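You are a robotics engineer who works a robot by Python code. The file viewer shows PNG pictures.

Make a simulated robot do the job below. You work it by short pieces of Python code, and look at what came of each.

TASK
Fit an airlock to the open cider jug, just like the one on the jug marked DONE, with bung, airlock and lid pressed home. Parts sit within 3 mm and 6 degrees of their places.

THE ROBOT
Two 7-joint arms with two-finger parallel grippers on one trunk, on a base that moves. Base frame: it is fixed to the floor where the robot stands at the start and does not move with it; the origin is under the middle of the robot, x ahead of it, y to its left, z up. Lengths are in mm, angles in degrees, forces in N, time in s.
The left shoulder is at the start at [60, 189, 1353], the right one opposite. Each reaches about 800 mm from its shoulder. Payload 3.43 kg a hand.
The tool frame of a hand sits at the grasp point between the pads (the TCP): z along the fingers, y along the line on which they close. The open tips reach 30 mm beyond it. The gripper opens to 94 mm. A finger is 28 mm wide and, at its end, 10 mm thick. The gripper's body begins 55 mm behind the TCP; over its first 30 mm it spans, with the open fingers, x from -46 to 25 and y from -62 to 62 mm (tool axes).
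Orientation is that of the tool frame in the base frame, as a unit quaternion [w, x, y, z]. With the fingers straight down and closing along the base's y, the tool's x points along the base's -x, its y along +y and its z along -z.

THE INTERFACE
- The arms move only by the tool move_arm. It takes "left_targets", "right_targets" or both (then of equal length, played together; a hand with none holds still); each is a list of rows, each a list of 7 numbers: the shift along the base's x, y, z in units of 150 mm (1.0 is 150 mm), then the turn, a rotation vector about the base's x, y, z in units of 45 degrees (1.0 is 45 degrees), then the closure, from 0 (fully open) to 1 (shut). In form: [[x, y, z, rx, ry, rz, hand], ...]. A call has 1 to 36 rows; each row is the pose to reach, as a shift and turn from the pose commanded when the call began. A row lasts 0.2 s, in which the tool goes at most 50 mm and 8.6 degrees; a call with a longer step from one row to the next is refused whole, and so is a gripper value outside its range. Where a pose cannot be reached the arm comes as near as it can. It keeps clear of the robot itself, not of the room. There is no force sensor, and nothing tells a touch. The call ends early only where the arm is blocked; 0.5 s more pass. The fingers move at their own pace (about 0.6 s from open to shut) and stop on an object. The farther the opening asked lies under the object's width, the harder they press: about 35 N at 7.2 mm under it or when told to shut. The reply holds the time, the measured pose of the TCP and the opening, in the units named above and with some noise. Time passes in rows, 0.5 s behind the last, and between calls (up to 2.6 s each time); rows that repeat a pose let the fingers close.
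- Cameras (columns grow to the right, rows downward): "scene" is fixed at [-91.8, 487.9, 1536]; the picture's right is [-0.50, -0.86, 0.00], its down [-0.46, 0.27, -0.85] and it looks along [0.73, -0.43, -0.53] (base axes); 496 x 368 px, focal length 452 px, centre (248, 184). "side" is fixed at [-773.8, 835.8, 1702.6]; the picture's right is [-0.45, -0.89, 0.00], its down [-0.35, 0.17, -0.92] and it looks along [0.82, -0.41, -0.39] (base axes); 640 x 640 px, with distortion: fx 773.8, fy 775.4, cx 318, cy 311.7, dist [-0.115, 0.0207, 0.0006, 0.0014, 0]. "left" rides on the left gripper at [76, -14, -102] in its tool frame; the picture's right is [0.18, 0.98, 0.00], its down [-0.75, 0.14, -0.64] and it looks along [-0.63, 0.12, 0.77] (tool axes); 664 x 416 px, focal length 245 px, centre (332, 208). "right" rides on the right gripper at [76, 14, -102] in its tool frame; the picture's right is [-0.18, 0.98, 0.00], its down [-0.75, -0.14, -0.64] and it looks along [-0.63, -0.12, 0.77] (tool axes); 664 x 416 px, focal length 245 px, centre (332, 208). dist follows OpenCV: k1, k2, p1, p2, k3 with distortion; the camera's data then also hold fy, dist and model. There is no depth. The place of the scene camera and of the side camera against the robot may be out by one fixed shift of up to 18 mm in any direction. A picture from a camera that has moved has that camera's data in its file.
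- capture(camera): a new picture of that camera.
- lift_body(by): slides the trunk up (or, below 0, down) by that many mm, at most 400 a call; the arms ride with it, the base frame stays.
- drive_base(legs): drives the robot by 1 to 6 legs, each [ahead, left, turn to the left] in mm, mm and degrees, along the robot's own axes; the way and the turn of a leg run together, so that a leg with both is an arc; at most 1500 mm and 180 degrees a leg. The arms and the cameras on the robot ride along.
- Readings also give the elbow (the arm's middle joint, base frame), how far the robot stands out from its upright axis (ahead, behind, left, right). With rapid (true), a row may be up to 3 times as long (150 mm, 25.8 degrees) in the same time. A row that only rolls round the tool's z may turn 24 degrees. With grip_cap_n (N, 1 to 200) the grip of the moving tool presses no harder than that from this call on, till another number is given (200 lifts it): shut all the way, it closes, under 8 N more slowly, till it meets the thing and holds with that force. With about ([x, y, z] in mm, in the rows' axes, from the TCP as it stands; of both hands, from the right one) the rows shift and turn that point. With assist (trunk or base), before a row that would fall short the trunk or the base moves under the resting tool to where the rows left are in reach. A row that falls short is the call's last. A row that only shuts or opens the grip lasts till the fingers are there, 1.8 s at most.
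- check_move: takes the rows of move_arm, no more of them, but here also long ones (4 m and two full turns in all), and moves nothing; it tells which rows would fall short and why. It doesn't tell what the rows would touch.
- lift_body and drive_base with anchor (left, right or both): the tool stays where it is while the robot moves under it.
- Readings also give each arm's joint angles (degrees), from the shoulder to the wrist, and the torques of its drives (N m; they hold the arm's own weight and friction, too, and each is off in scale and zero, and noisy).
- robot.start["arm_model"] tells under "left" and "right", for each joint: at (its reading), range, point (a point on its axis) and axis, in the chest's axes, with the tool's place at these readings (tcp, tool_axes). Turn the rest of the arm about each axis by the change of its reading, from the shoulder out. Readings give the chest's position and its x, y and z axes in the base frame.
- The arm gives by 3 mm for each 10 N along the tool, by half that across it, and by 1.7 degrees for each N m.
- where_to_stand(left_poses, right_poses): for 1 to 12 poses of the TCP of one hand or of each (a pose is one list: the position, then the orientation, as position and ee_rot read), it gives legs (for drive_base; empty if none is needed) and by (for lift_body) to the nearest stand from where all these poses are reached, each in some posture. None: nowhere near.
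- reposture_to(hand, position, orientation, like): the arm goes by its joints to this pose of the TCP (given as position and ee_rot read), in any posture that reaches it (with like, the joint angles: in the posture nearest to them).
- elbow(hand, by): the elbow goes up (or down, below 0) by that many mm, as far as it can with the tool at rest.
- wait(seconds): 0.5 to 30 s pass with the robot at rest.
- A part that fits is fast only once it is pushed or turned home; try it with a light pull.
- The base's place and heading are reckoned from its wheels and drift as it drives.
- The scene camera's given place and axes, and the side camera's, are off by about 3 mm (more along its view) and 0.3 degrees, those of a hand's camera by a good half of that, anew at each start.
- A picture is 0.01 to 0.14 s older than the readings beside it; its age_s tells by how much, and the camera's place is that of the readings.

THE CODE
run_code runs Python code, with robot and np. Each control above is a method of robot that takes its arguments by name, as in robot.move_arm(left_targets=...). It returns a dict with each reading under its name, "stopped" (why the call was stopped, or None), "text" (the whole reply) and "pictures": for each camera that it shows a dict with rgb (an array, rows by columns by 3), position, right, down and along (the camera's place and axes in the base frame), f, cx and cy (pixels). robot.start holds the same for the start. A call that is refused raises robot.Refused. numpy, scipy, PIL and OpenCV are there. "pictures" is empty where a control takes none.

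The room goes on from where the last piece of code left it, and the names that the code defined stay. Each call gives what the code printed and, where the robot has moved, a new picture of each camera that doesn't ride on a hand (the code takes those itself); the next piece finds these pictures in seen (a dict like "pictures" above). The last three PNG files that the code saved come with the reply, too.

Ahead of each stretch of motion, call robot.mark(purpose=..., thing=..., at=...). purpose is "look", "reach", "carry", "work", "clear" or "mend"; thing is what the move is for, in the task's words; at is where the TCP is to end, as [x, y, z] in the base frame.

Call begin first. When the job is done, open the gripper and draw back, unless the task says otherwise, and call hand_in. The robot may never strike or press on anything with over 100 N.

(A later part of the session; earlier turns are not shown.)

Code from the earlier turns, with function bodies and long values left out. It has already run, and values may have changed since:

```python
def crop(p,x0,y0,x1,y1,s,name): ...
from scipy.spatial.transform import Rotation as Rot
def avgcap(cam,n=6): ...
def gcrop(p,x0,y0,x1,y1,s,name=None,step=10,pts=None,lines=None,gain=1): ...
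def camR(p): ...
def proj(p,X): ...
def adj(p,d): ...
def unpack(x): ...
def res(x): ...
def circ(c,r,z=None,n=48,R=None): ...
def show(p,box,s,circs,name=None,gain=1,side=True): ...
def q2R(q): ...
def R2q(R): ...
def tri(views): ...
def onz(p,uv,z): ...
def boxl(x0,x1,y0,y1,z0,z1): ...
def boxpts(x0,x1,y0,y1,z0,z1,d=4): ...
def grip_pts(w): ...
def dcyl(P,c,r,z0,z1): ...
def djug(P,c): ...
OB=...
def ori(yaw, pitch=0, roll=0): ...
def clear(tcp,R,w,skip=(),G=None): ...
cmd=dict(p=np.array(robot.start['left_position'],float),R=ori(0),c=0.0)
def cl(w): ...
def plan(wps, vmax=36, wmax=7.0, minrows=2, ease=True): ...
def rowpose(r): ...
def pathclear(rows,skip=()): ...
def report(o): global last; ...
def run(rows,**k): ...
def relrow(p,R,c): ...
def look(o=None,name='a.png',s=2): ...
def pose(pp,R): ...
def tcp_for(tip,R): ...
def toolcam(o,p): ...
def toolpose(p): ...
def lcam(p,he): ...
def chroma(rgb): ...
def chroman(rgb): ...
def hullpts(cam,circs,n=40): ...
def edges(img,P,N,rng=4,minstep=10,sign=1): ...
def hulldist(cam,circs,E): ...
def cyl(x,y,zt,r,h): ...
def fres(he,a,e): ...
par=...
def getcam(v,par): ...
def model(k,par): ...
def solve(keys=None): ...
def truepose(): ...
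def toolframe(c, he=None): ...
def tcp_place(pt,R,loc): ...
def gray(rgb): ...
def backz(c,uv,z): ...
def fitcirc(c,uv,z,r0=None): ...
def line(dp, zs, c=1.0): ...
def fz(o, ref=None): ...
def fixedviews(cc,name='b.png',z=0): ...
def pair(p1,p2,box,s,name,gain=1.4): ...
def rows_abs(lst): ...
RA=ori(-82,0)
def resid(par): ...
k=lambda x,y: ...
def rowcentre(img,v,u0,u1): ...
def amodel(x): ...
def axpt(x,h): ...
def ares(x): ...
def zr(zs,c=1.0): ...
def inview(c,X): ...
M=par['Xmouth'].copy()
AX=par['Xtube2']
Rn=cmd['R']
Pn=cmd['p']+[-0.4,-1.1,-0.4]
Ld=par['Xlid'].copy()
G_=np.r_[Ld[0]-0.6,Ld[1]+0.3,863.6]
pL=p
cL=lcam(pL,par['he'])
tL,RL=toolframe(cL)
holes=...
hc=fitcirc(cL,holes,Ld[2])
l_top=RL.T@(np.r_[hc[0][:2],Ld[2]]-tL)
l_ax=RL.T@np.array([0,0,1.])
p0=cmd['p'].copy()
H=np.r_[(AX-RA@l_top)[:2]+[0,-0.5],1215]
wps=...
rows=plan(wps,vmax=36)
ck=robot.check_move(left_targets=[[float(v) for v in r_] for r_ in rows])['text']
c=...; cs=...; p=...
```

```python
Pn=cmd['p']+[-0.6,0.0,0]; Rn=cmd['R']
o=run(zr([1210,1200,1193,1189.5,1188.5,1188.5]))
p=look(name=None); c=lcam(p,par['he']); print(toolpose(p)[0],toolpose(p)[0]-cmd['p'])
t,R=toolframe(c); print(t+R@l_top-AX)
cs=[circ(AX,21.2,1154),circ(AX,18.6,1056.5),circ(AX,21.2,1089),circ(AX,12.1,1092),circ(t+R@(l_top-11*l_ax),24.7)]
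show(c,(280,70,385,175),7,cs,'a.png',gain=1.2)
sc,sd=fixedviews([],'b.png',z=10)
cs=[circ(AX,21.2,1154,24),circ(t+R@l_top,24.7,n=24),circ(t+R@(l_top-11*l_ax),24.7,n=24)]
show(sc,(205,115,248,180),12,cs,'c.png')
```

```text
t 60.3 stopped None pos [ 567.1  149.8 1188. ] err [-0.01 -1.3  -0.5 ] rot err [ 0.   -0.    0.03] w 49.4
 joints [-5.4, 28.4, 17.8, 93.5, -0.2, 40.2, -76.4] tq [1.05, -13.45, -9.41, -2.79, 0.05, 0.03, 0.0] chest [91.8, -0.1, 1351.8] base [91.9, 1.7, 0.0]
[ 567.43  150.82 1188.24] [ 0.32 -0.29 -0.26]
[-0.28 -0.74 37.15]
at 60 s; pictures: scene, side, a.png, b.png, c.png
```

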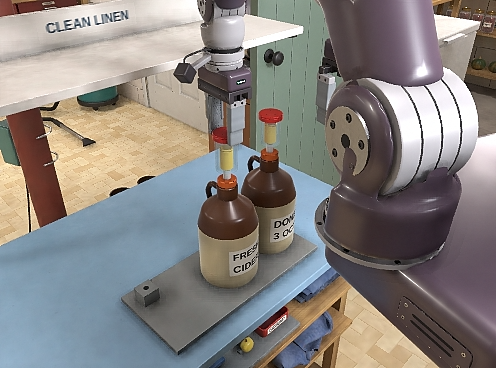

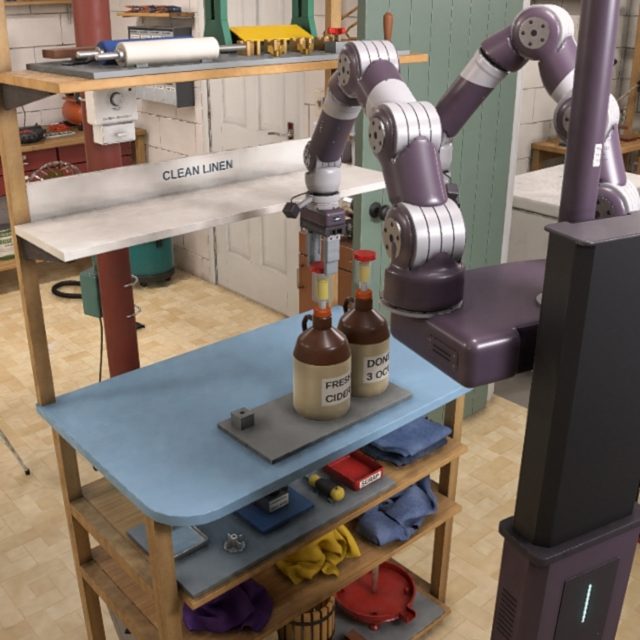

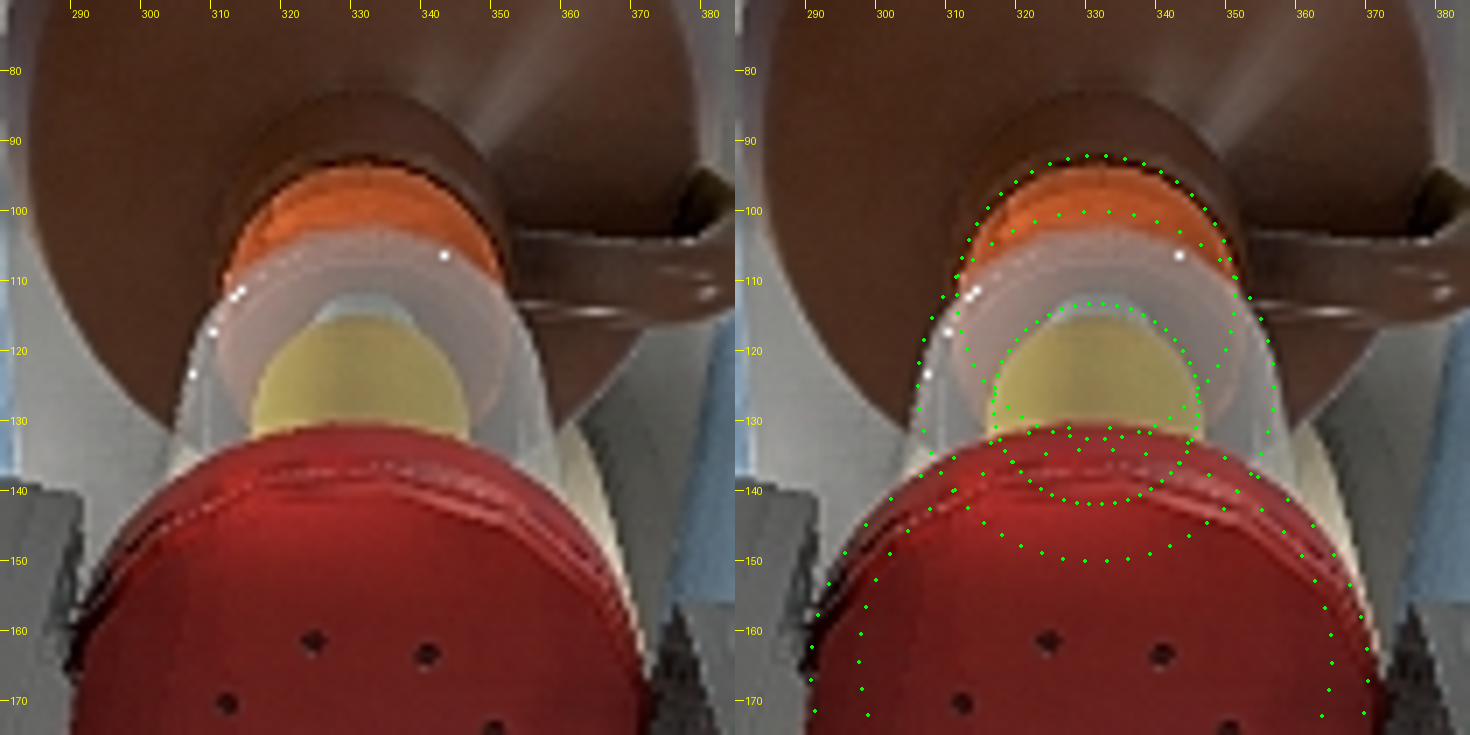

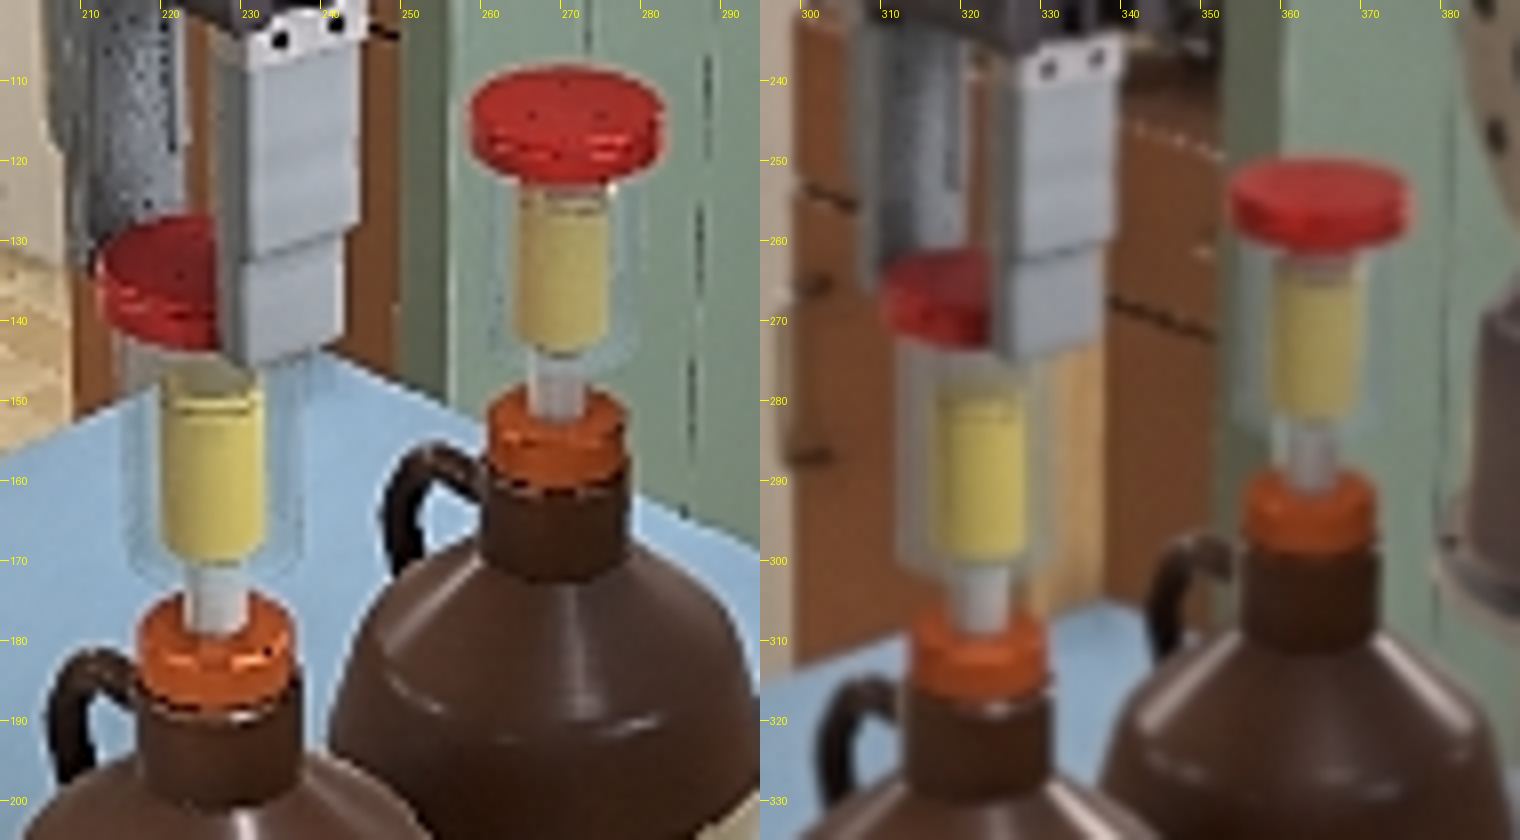

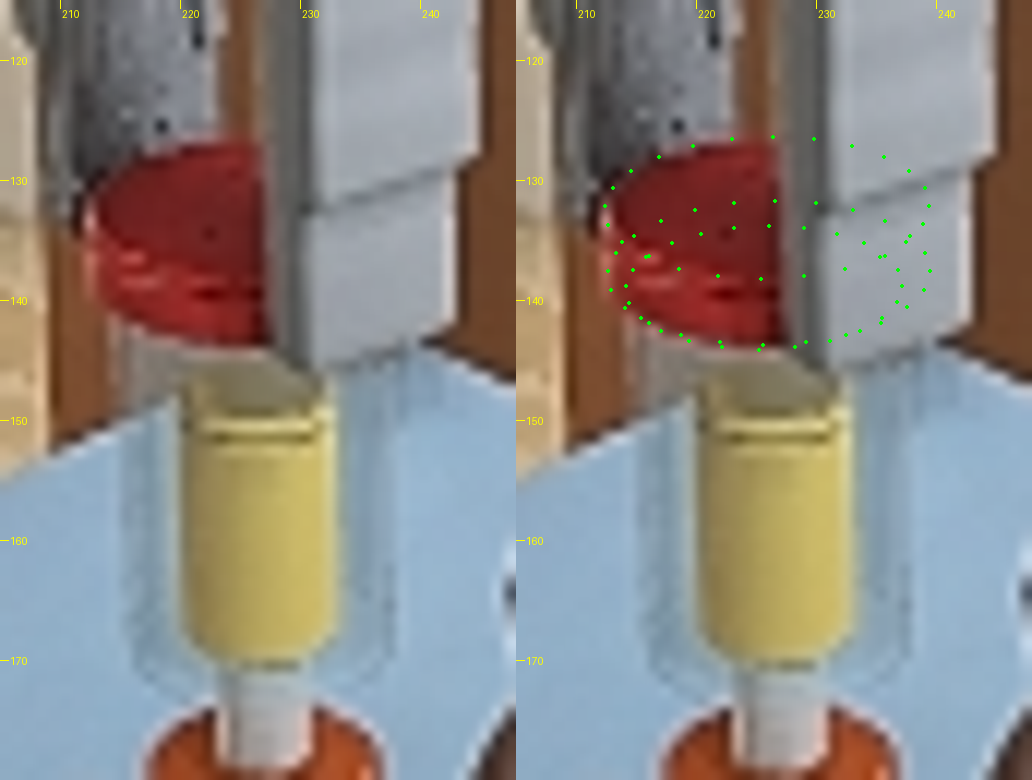

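```python
robot.mark(purpose='work',thing='lid',at=[567.3,151,1179])
pb=p; Pn=cmd['p']+[0.1,-0.2,0]
o=run(zr([1186,1183,1180,1177,1173,1169,1166.5,1166.5]))
p=look(name=None); c=lcam(p,par['he']); print(toolpose(p)[0],toolpose(p)[0]-cmd['p'])
t,R=toolframe(c); print(t+R@l_top)
pair(pb,p,(280,75,385,220),7,'a.png',gain=1.2)
sc,sd=fixedviews([],'b.png',z=10)
```

```text
t 62.1 stopped None pos [ 568.2  149.3 1179.6] err [ 0.99 -1.6  13.1 ] rot err [ 0.02 -0.32  0.19] w 49.4
 joints [-5.3, 30.2, 18.2, 92.3, -0.1, 38.9, -76.6] tq [1.07, -3.71, -2.04, 0.98, 0.16, -0.71, 0.03] chest [89.6, -1.5, 1354.1] base [91.8, 1.7, 0.0]
[ 568.73  150.92 1178.65] [ 1.52  0.01 12.15]
[ 569.49  148.8  1157.94]
at 62 s; pictures: scene, side, a.png, b.png
```

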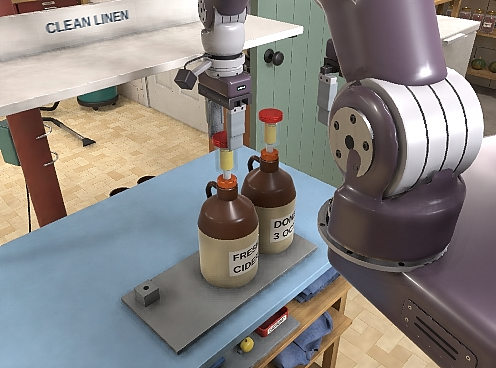

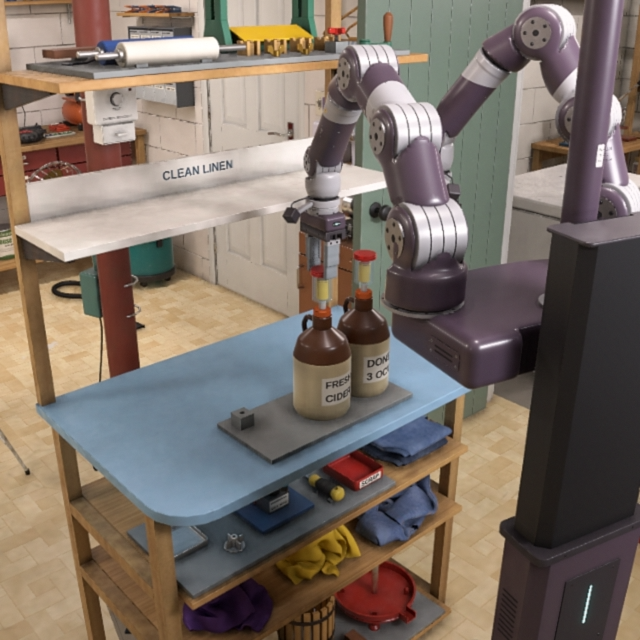

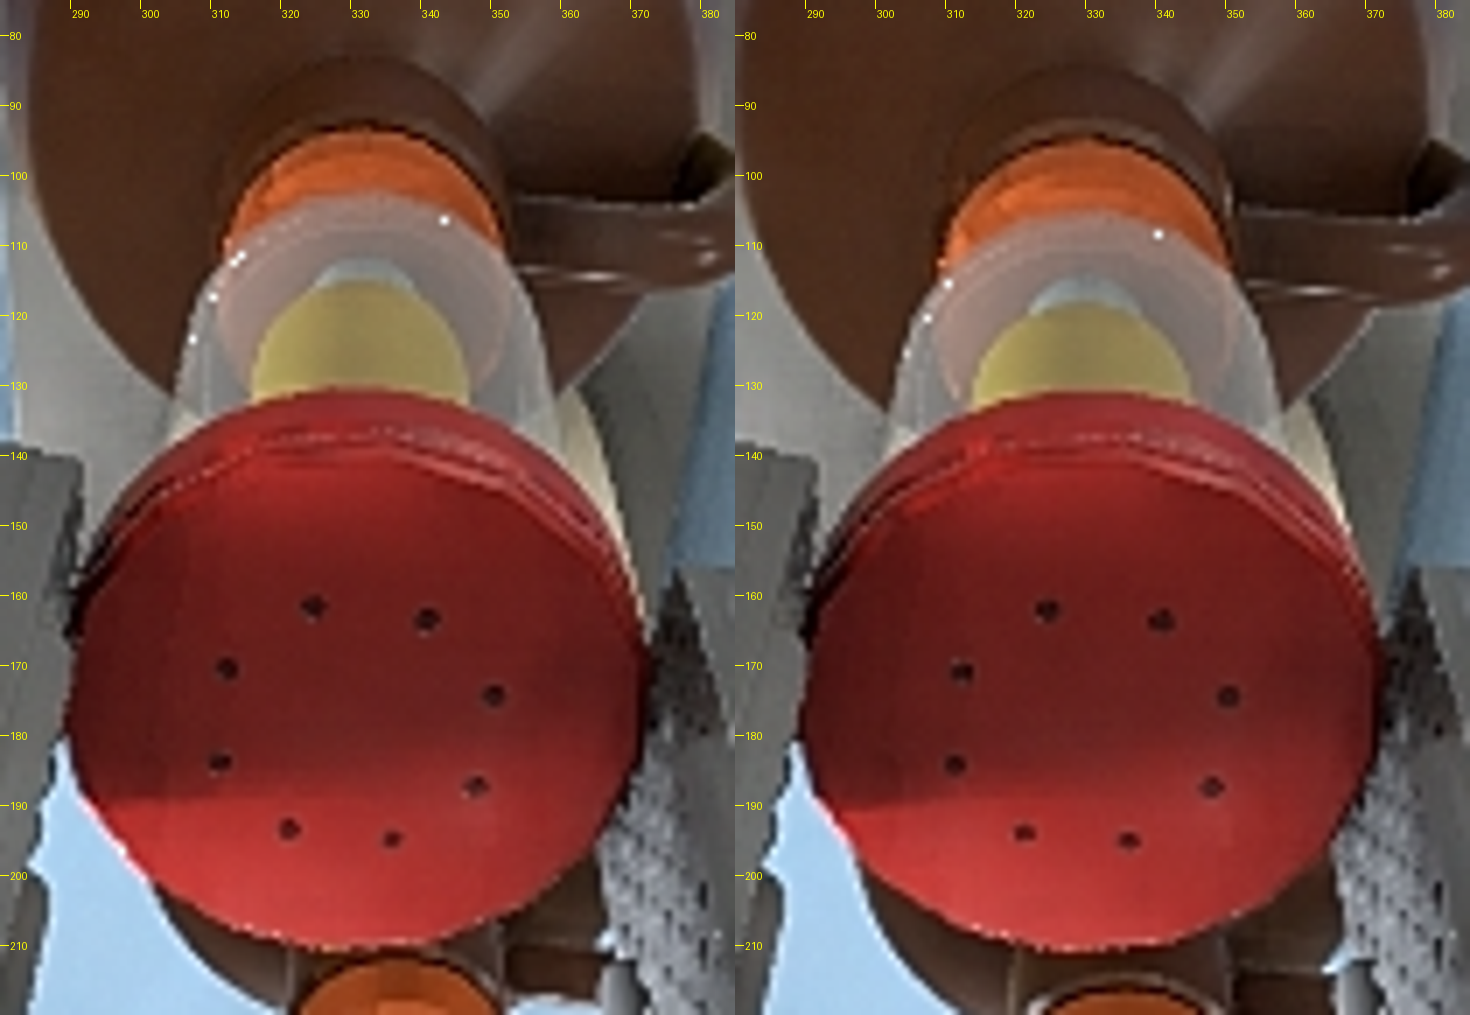

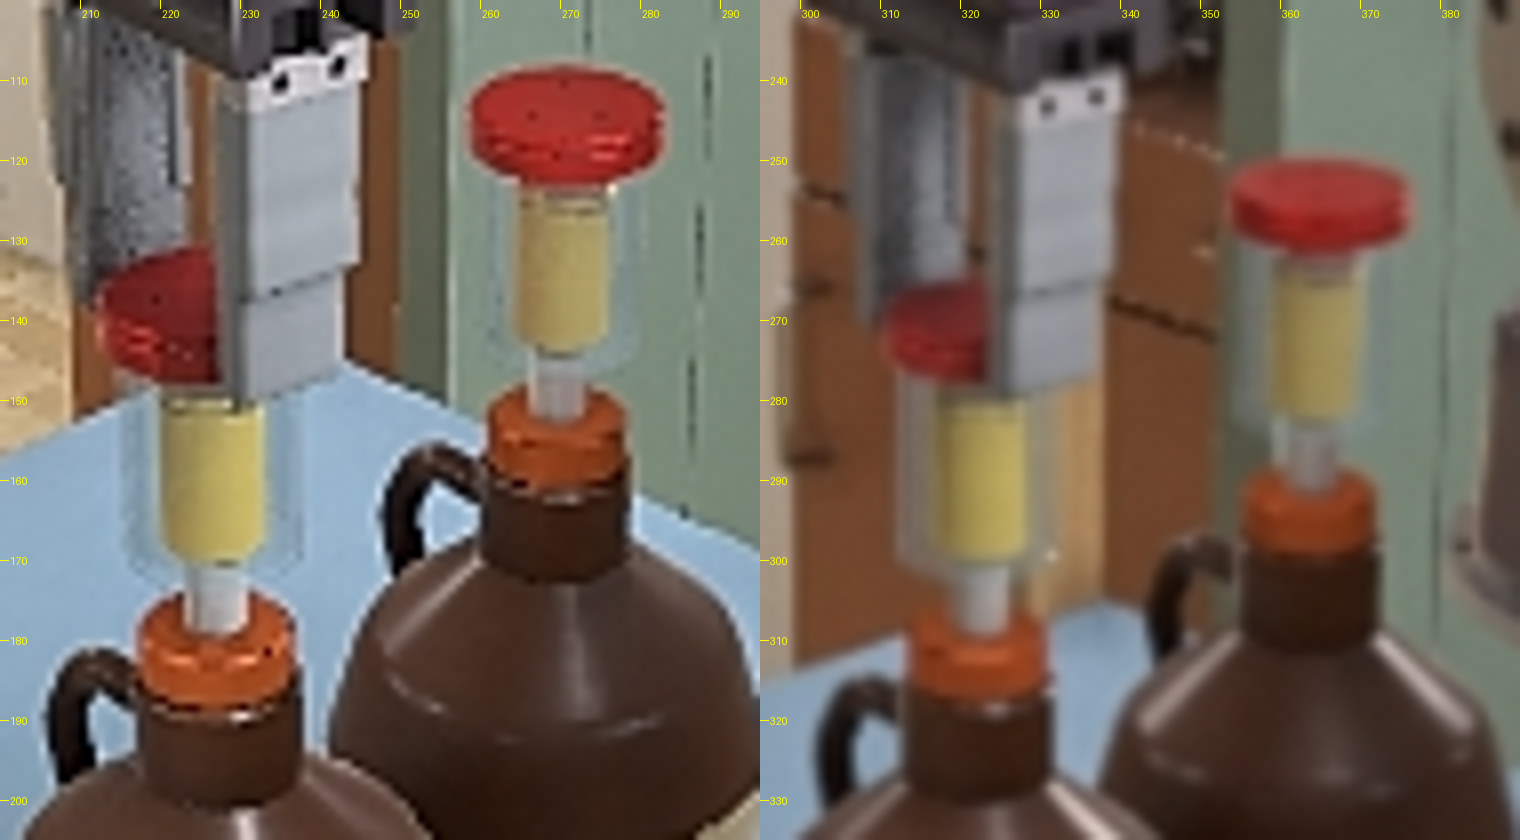

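```python
pb=p
o=run(zr([1172,1177,1180,1181.7,1181.7]))
p=look(name=None); c=lcam(p,par['he']); print(toolpose(p)[0],toolpose(p)[0]-cmd['p'])
pair(pb,p,(280,75,385,220),7,'a.png',gain=1.2)
sc,sd=fixedviews([],'b.png',z=10)
```

```text
t 63.3 stopped None pos [ 568.3  149.9 1182.2] err [ 1.09 -1.    0.5 ] rot err [ 0.09 -0.08  0.11] w 49.4
 joints [-5.4, 29.1, 18.1, 93.1, -0.1, 39.6, -76.4] tq [1.14, -13.68, -9.37, -2.77, 0.08, -0.01, -0.06] chest [91.7, 0.2, 1352.9] base [92.0, 1.7, 0.0]
[ 568.31  150.26 1182.5 ] [ 1.1  -0.64  0.8 ]
at 63 s; pictures: scene, side, a.png, b.png
```

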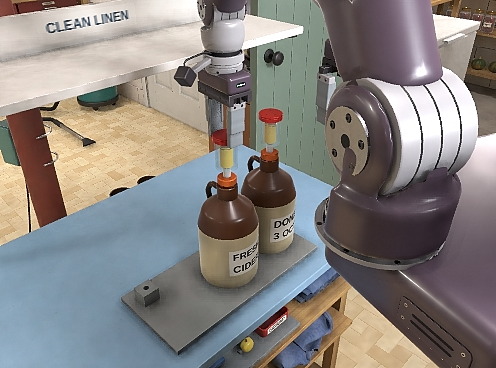

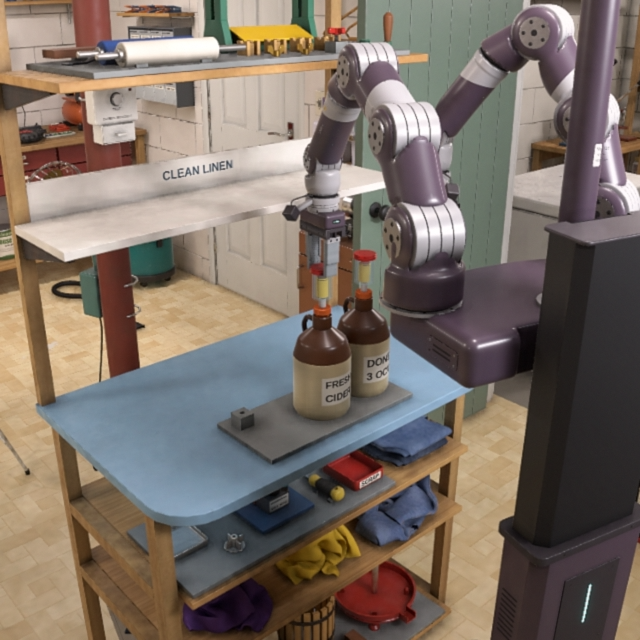

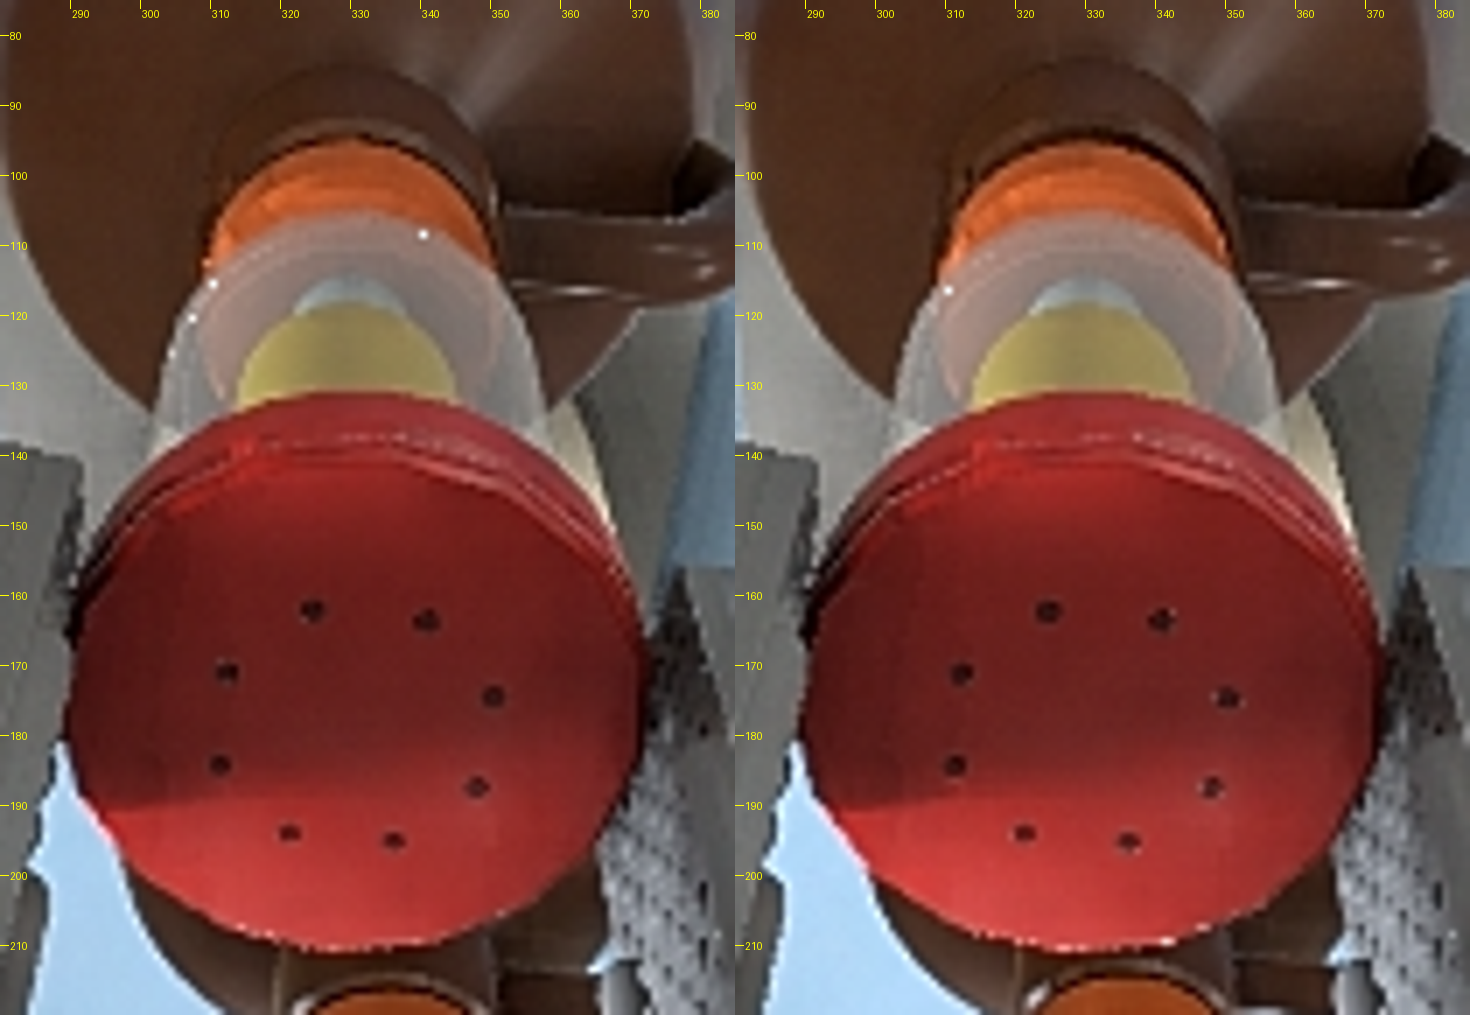

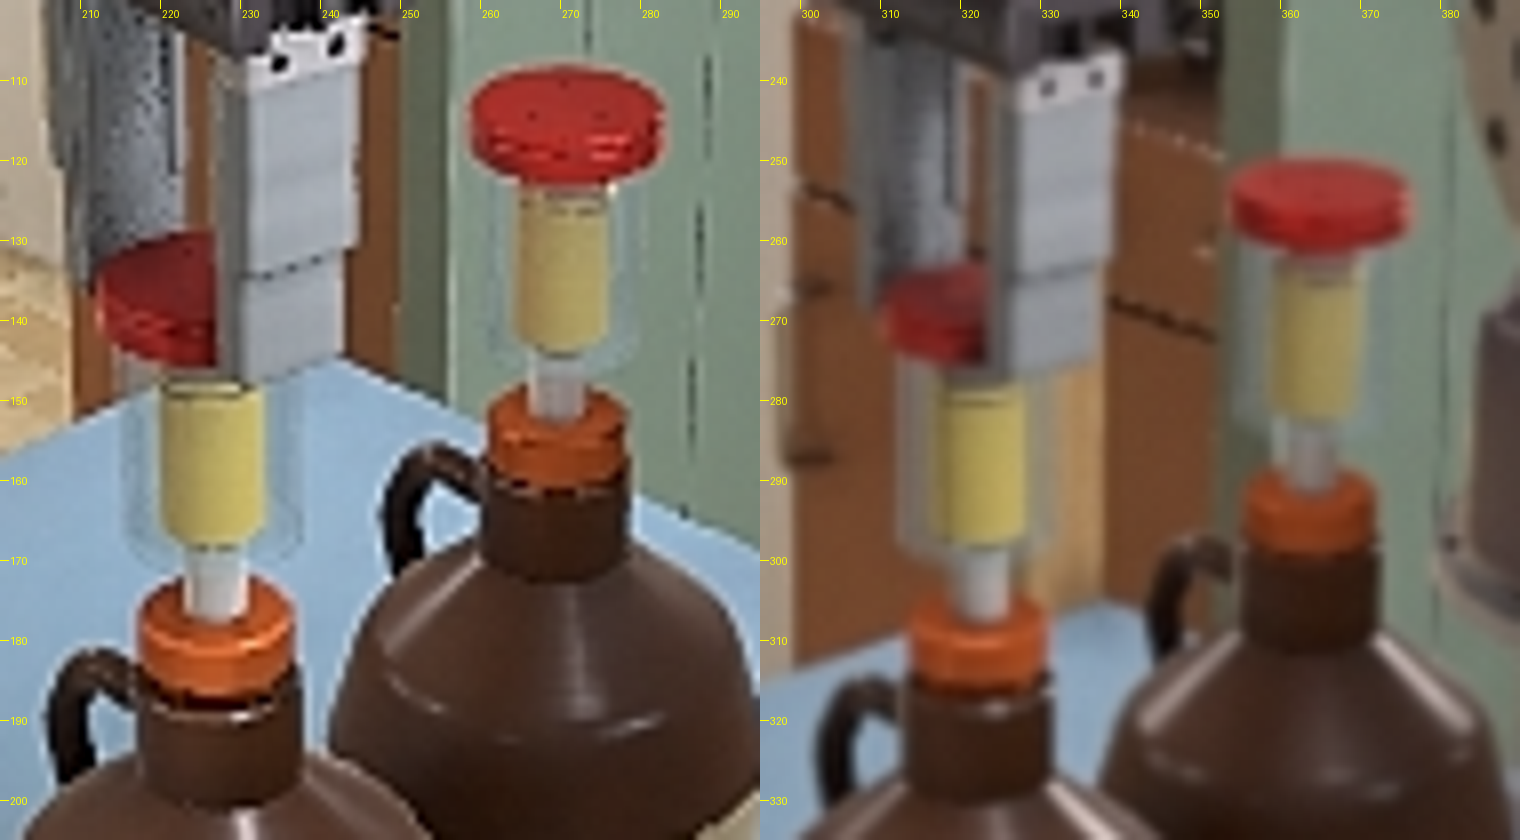

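```python
robot.mark(purpose='mend',thing='bung',at=[567.3,151,1179])
pb=p; zh=1178.5; P0=cmd['p'].copy()
seq=[(0,zh+11),(0,zh+20),(0,zh+21),(-.3,zh+16),(-.5,zh+11),(-.5,zh+6),(-.5,zh+2),(-.6,zh-2),(-.9,zh-6),(-1.2,zh-10),(-1.4,zh-13),(-1.4,zh-13)]
o=run(rows_abs([(np.r_[P0[0]+dx,P0[1],z],Rn,1) for dx,z in seq]))
p=look(name=None); c=lcam(p,par['he']); print(toolpose(p)[0],toolpose(p)[0]-cmd['p'])
pair(pb,p,(280,75,385,220),7,'a.png',gain=1.2)
sc,sd=fixedviews([],'b.png',z=10)
```

```text
t 65.8 stopped None pos [ 568.   149.9 1176.8] err [ 2.19 -1.   11.3 ] rot err [ 0.13 -0.72  0.11] w 49.4
 joints [-5.3, 29.6, 18.7, 92.8, -0.2, 38.2, -76.5] tq [1.13, -2.98, -1.29, 2.89, 0.31, 0.09, 0.01] chest [89.7, -1.1, 1354.1] base [91.9, 1.7, 0.0]
[ 567.75  151.22 1178.49] [ 1.94  0.31 12.99]
at 66 s; pictures: scene, side, a.png, b.png
```

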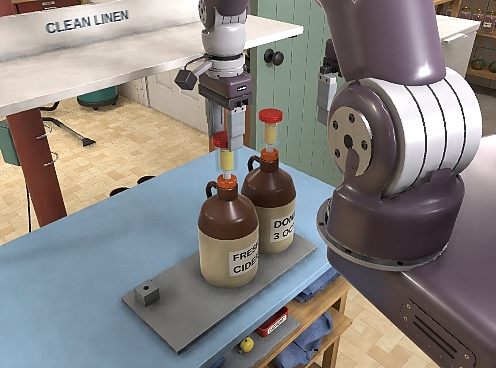

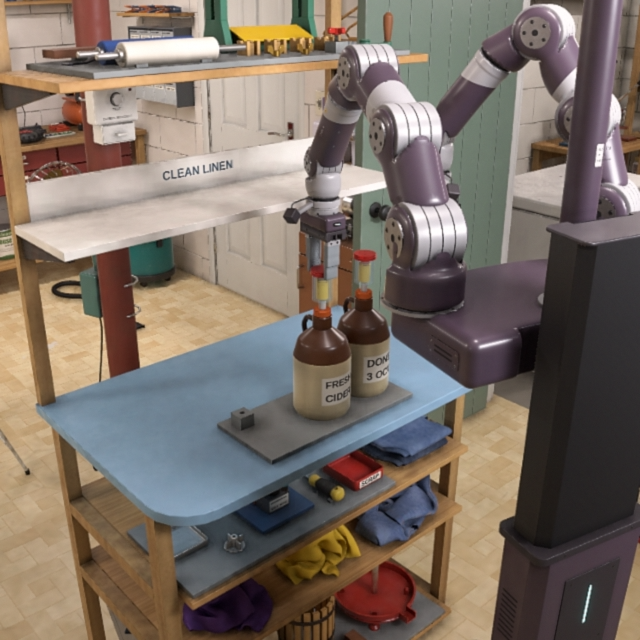

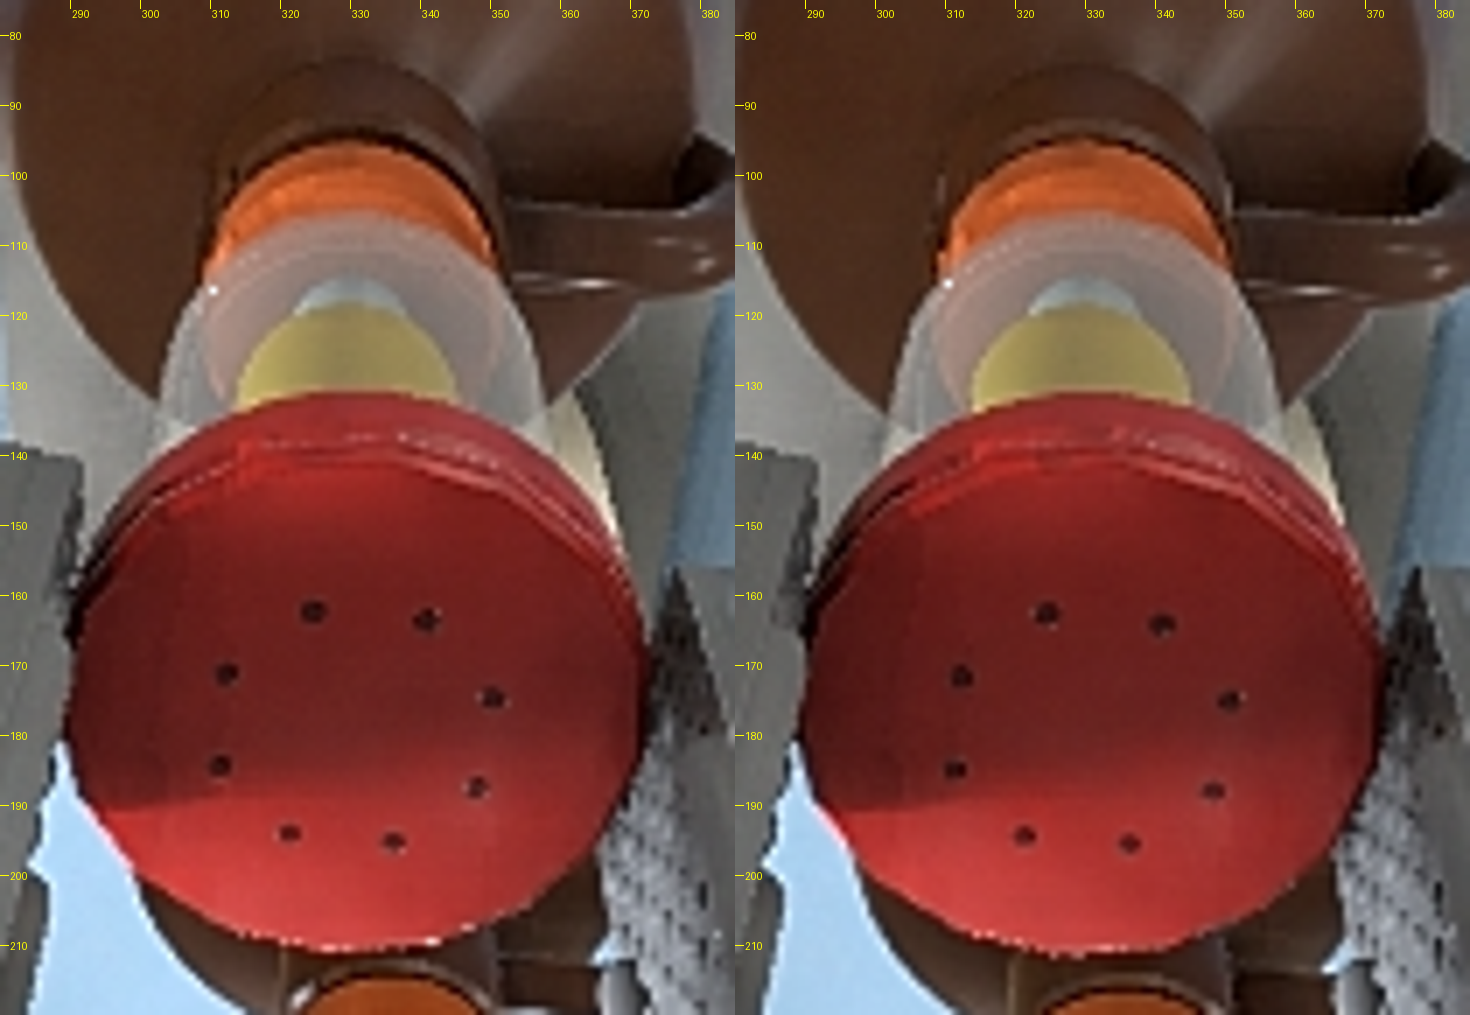

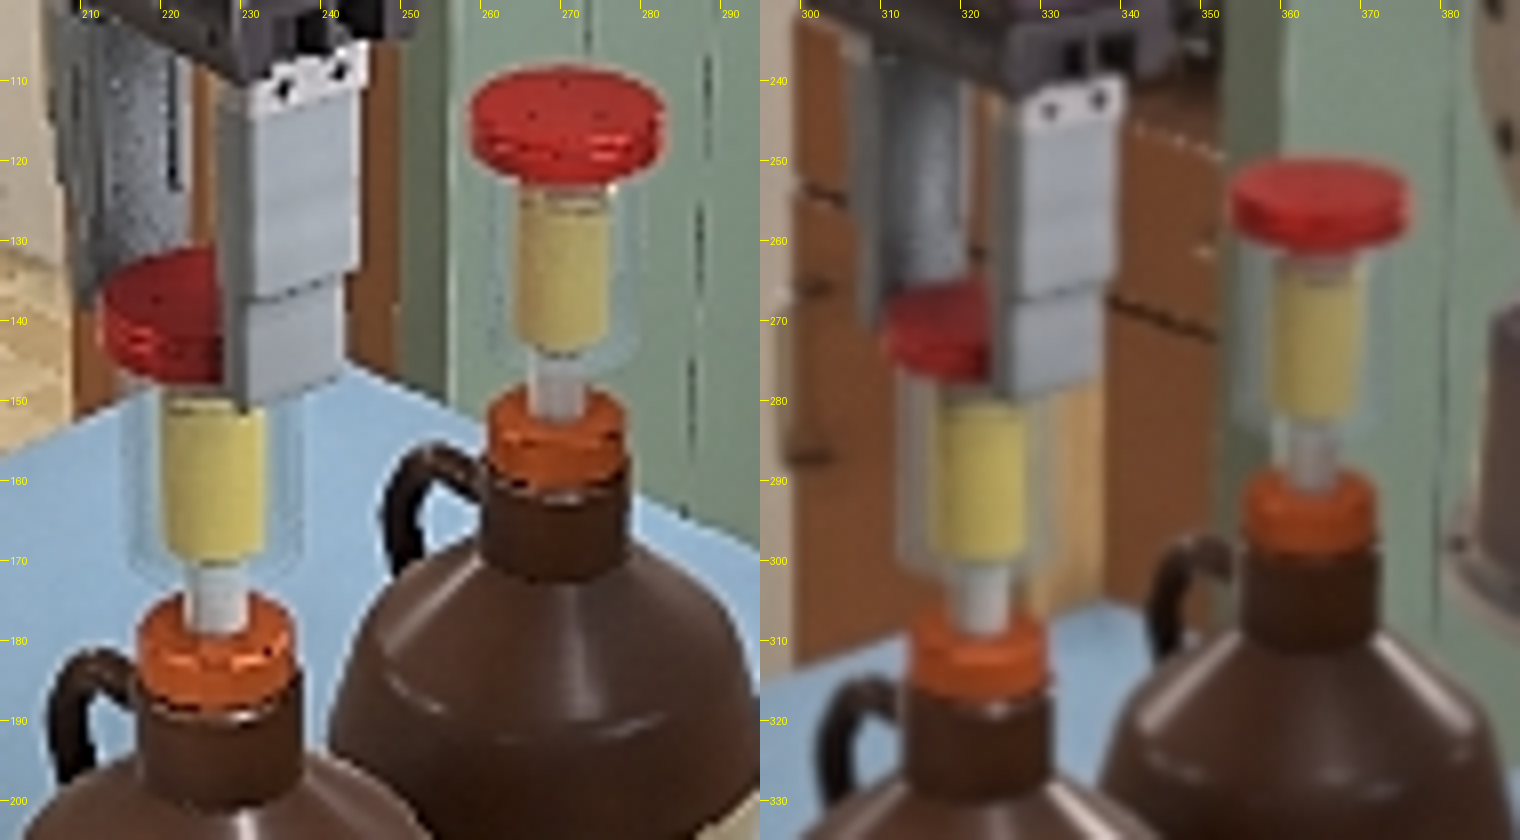

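```python
robot.mark(purpose='work',thing='bung, airlock and lid',at=[567.3,151,1179])
pb=p
seq=[(-1.1,1169.5),(-.8,1173),(-.5,1176),(-.4,1178),(-.3,1179.3),(-.3,1180.0),(-.3,1180.0)]
o=run(rows_abs([(np.r_[P0[0]+dx,P0[1],z],Rn,1) for dx,z in seq]))
p=look(name=None); c=lcam(p,par['he']); print(toolpose(p)[0],toolpose(p)[0]-cmd['p'])
pair(pb,p,(280,75,385,220),7,'a.png',gain=1.2)
sc,sd=fixedviews([],'b.png',z=10)
```

```text
t 67.4 stopped None pos [ 567.7  150.  1180.9] err [ 0.79 -0.9   0.9 ] rot err [ 0.09 -0.08  0.11] w 49.4
 joints [-5.5, 28.9, 18.5, 93.1, -0.2, 39.4, -76.2] tq [1.05, -12.68, -9.3, -2.38, 0.16, 0.19, -0.04] chest [93.3, -0.3, 1352.5] base [91.9, 1.7, 0.0]
[ 568.06  151.17 1183.39] [1.14 0.26 3.39]
at 67 s; pictures: scene, side, a.png, b.png
```

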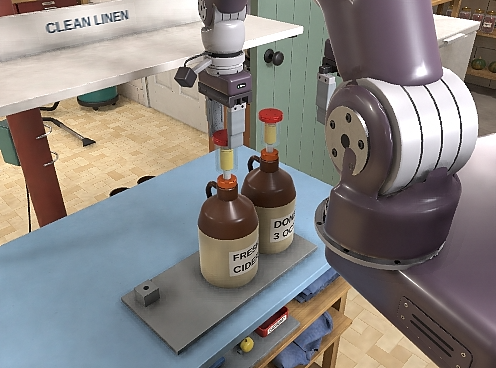

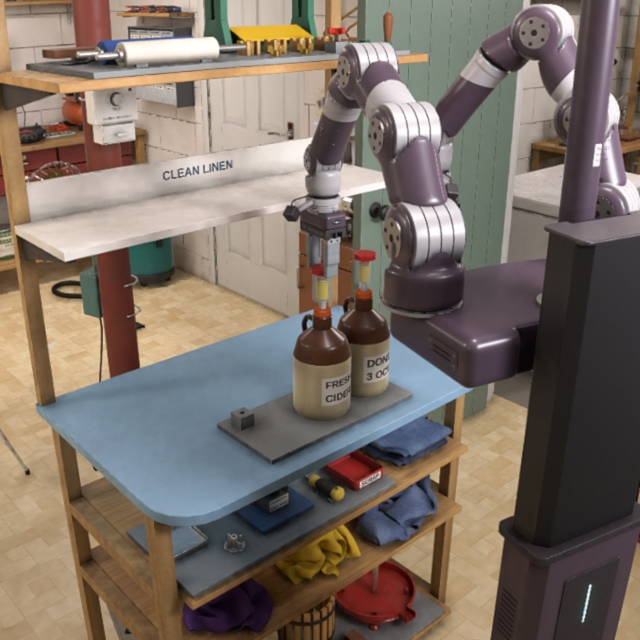

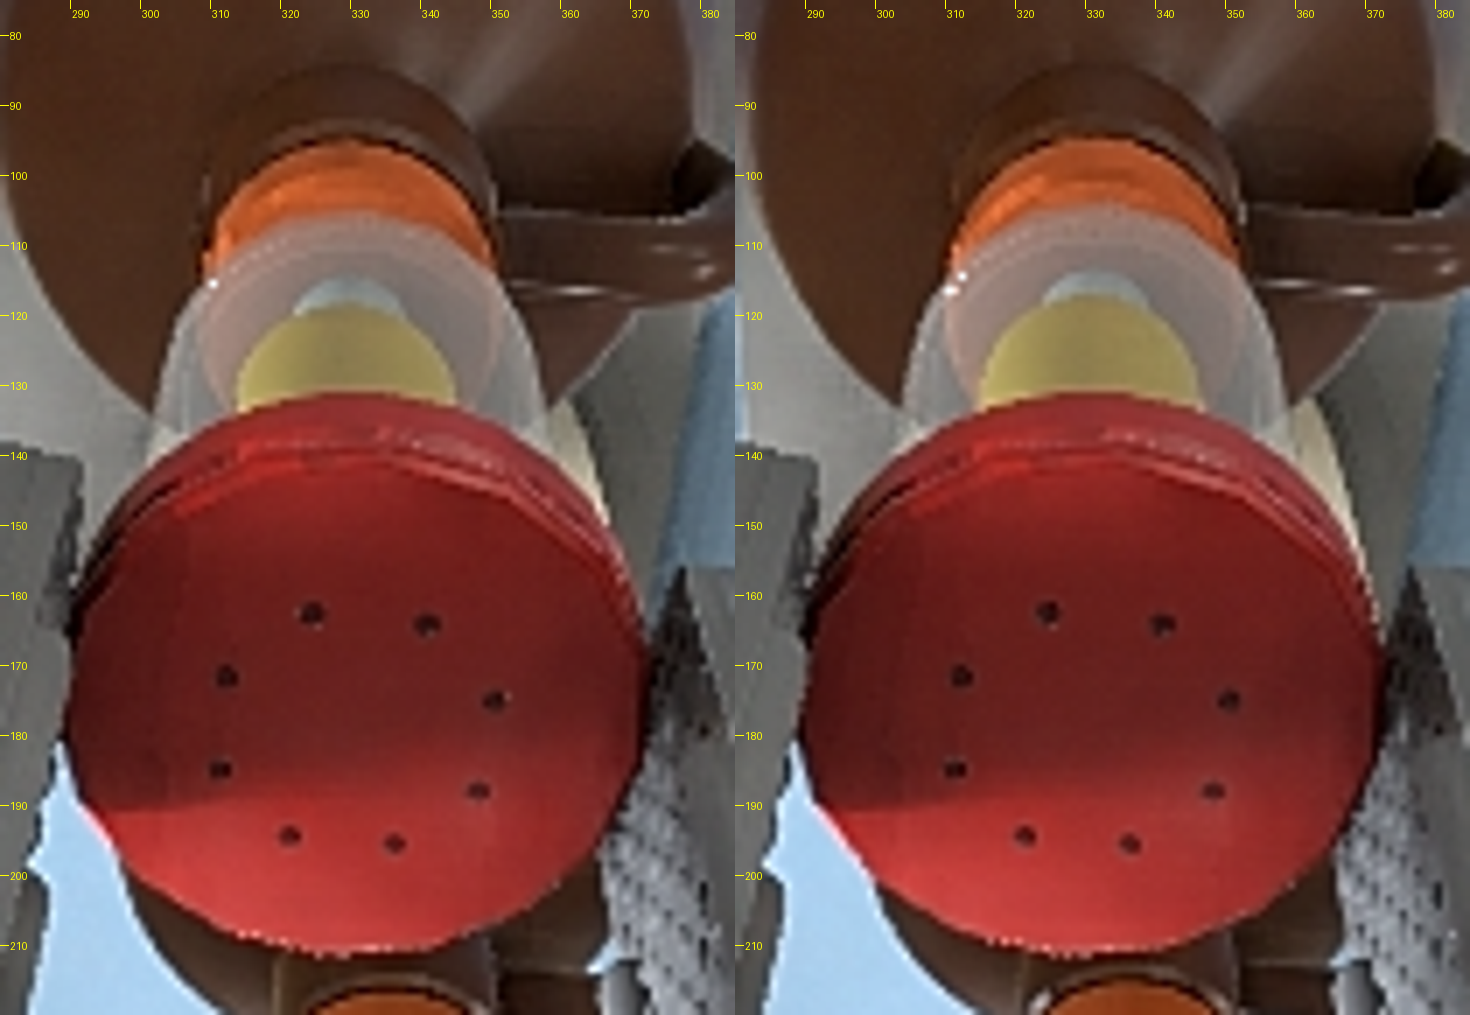

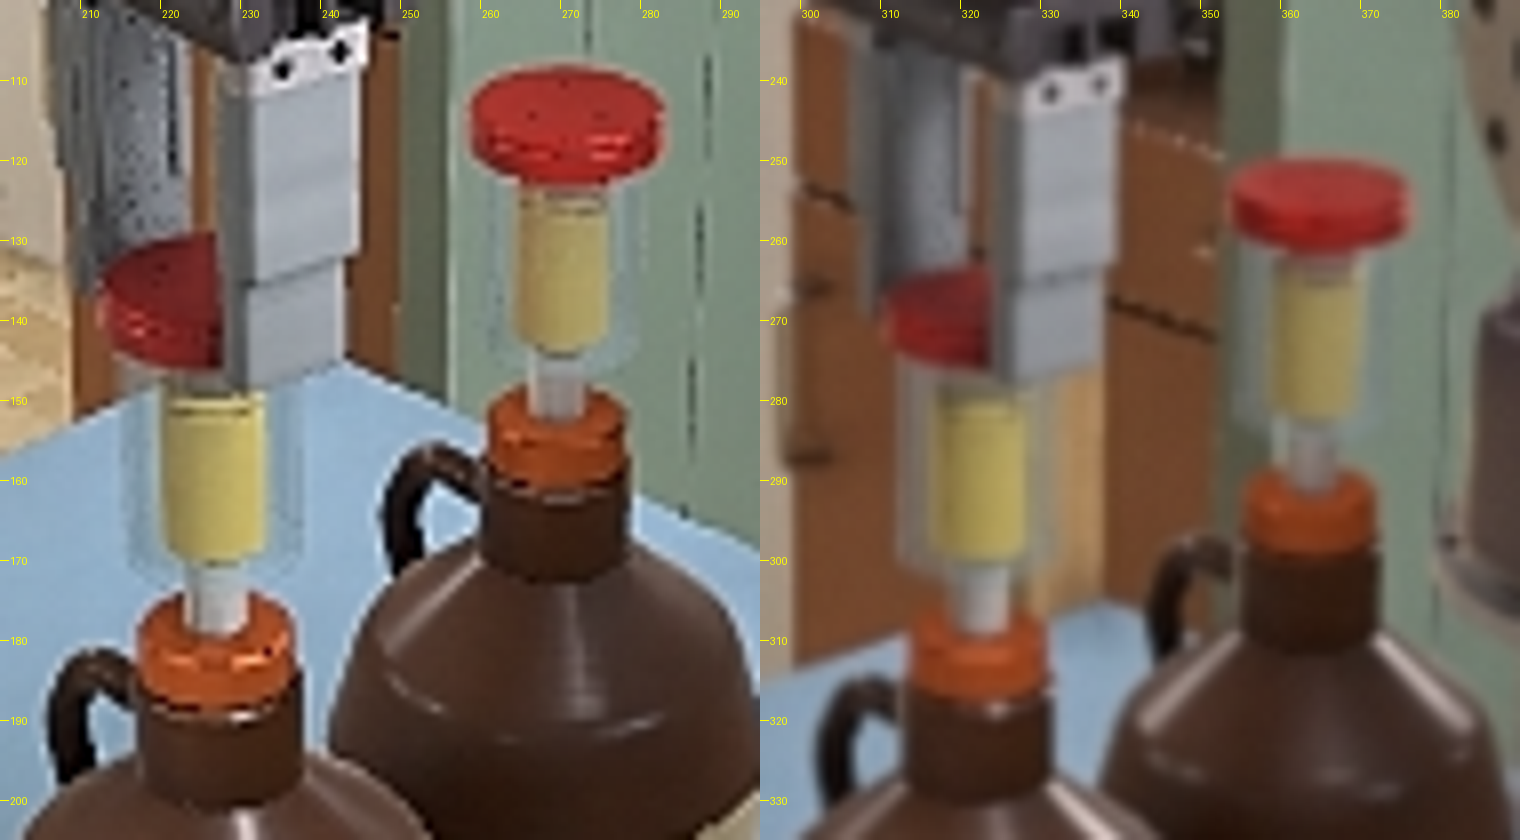

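```python
robot.mark(purpose='mend',thing='lid',at=[567.5,151,1178])
pb=p; zh=1178.2; P1=cmd['p'].copy(); R1=cmd['R'].copy()
def pr(z,c=1.0):
    fr=max(0,(zh-z)/13)
    return (np.r_[P1[0]-1.1*fr,P1[1],z],Rot.from_rotvec(np.radians([0,0.65*fr,0])).as_matrix()@R1,c)
o=run(rows_abs([pr(zh+d) for d in (10,17,18,14,10,7,4,1.5,-1,-4,-7,-10,-12.3,-12.3)]))
p=look(name=None); c=lcam(p,par['he']); print(toolpose(p)[0],'tilt vs free cmd',np.degrees(Rot.from_matrix(q2R(o['left_ee_rot'])@R1.T).as_rotvec()))
pair(pb,p,(280,75,385,220),7,'a.png',gain=1.2)
sc,sd=fixedviews([],'b.png',z=10)
```

```text
t 70.3 stopped None pos [ 567.   149.7 1177.7] err [ 1.13 -1.2  11.8 ] rot err [ 0.25 -0.68  0.03] w 49.3
 joints [-5.5, 29.9, 18.6, 92.2, -0.3, 39.1, -76.2] tq [0.57, -2.83, -1.97, 1.71, 0.41, -0.01, 0.06] chest [89.7, 0.2, 1352.5] base [91.9, 1.8, 0.0]
[ 567.93  151.6  1178.41] tilt vs free cmd [ 0.25 -0.06  0.03]
at 70 s; pictures: scene, side, a.png, b.png
```

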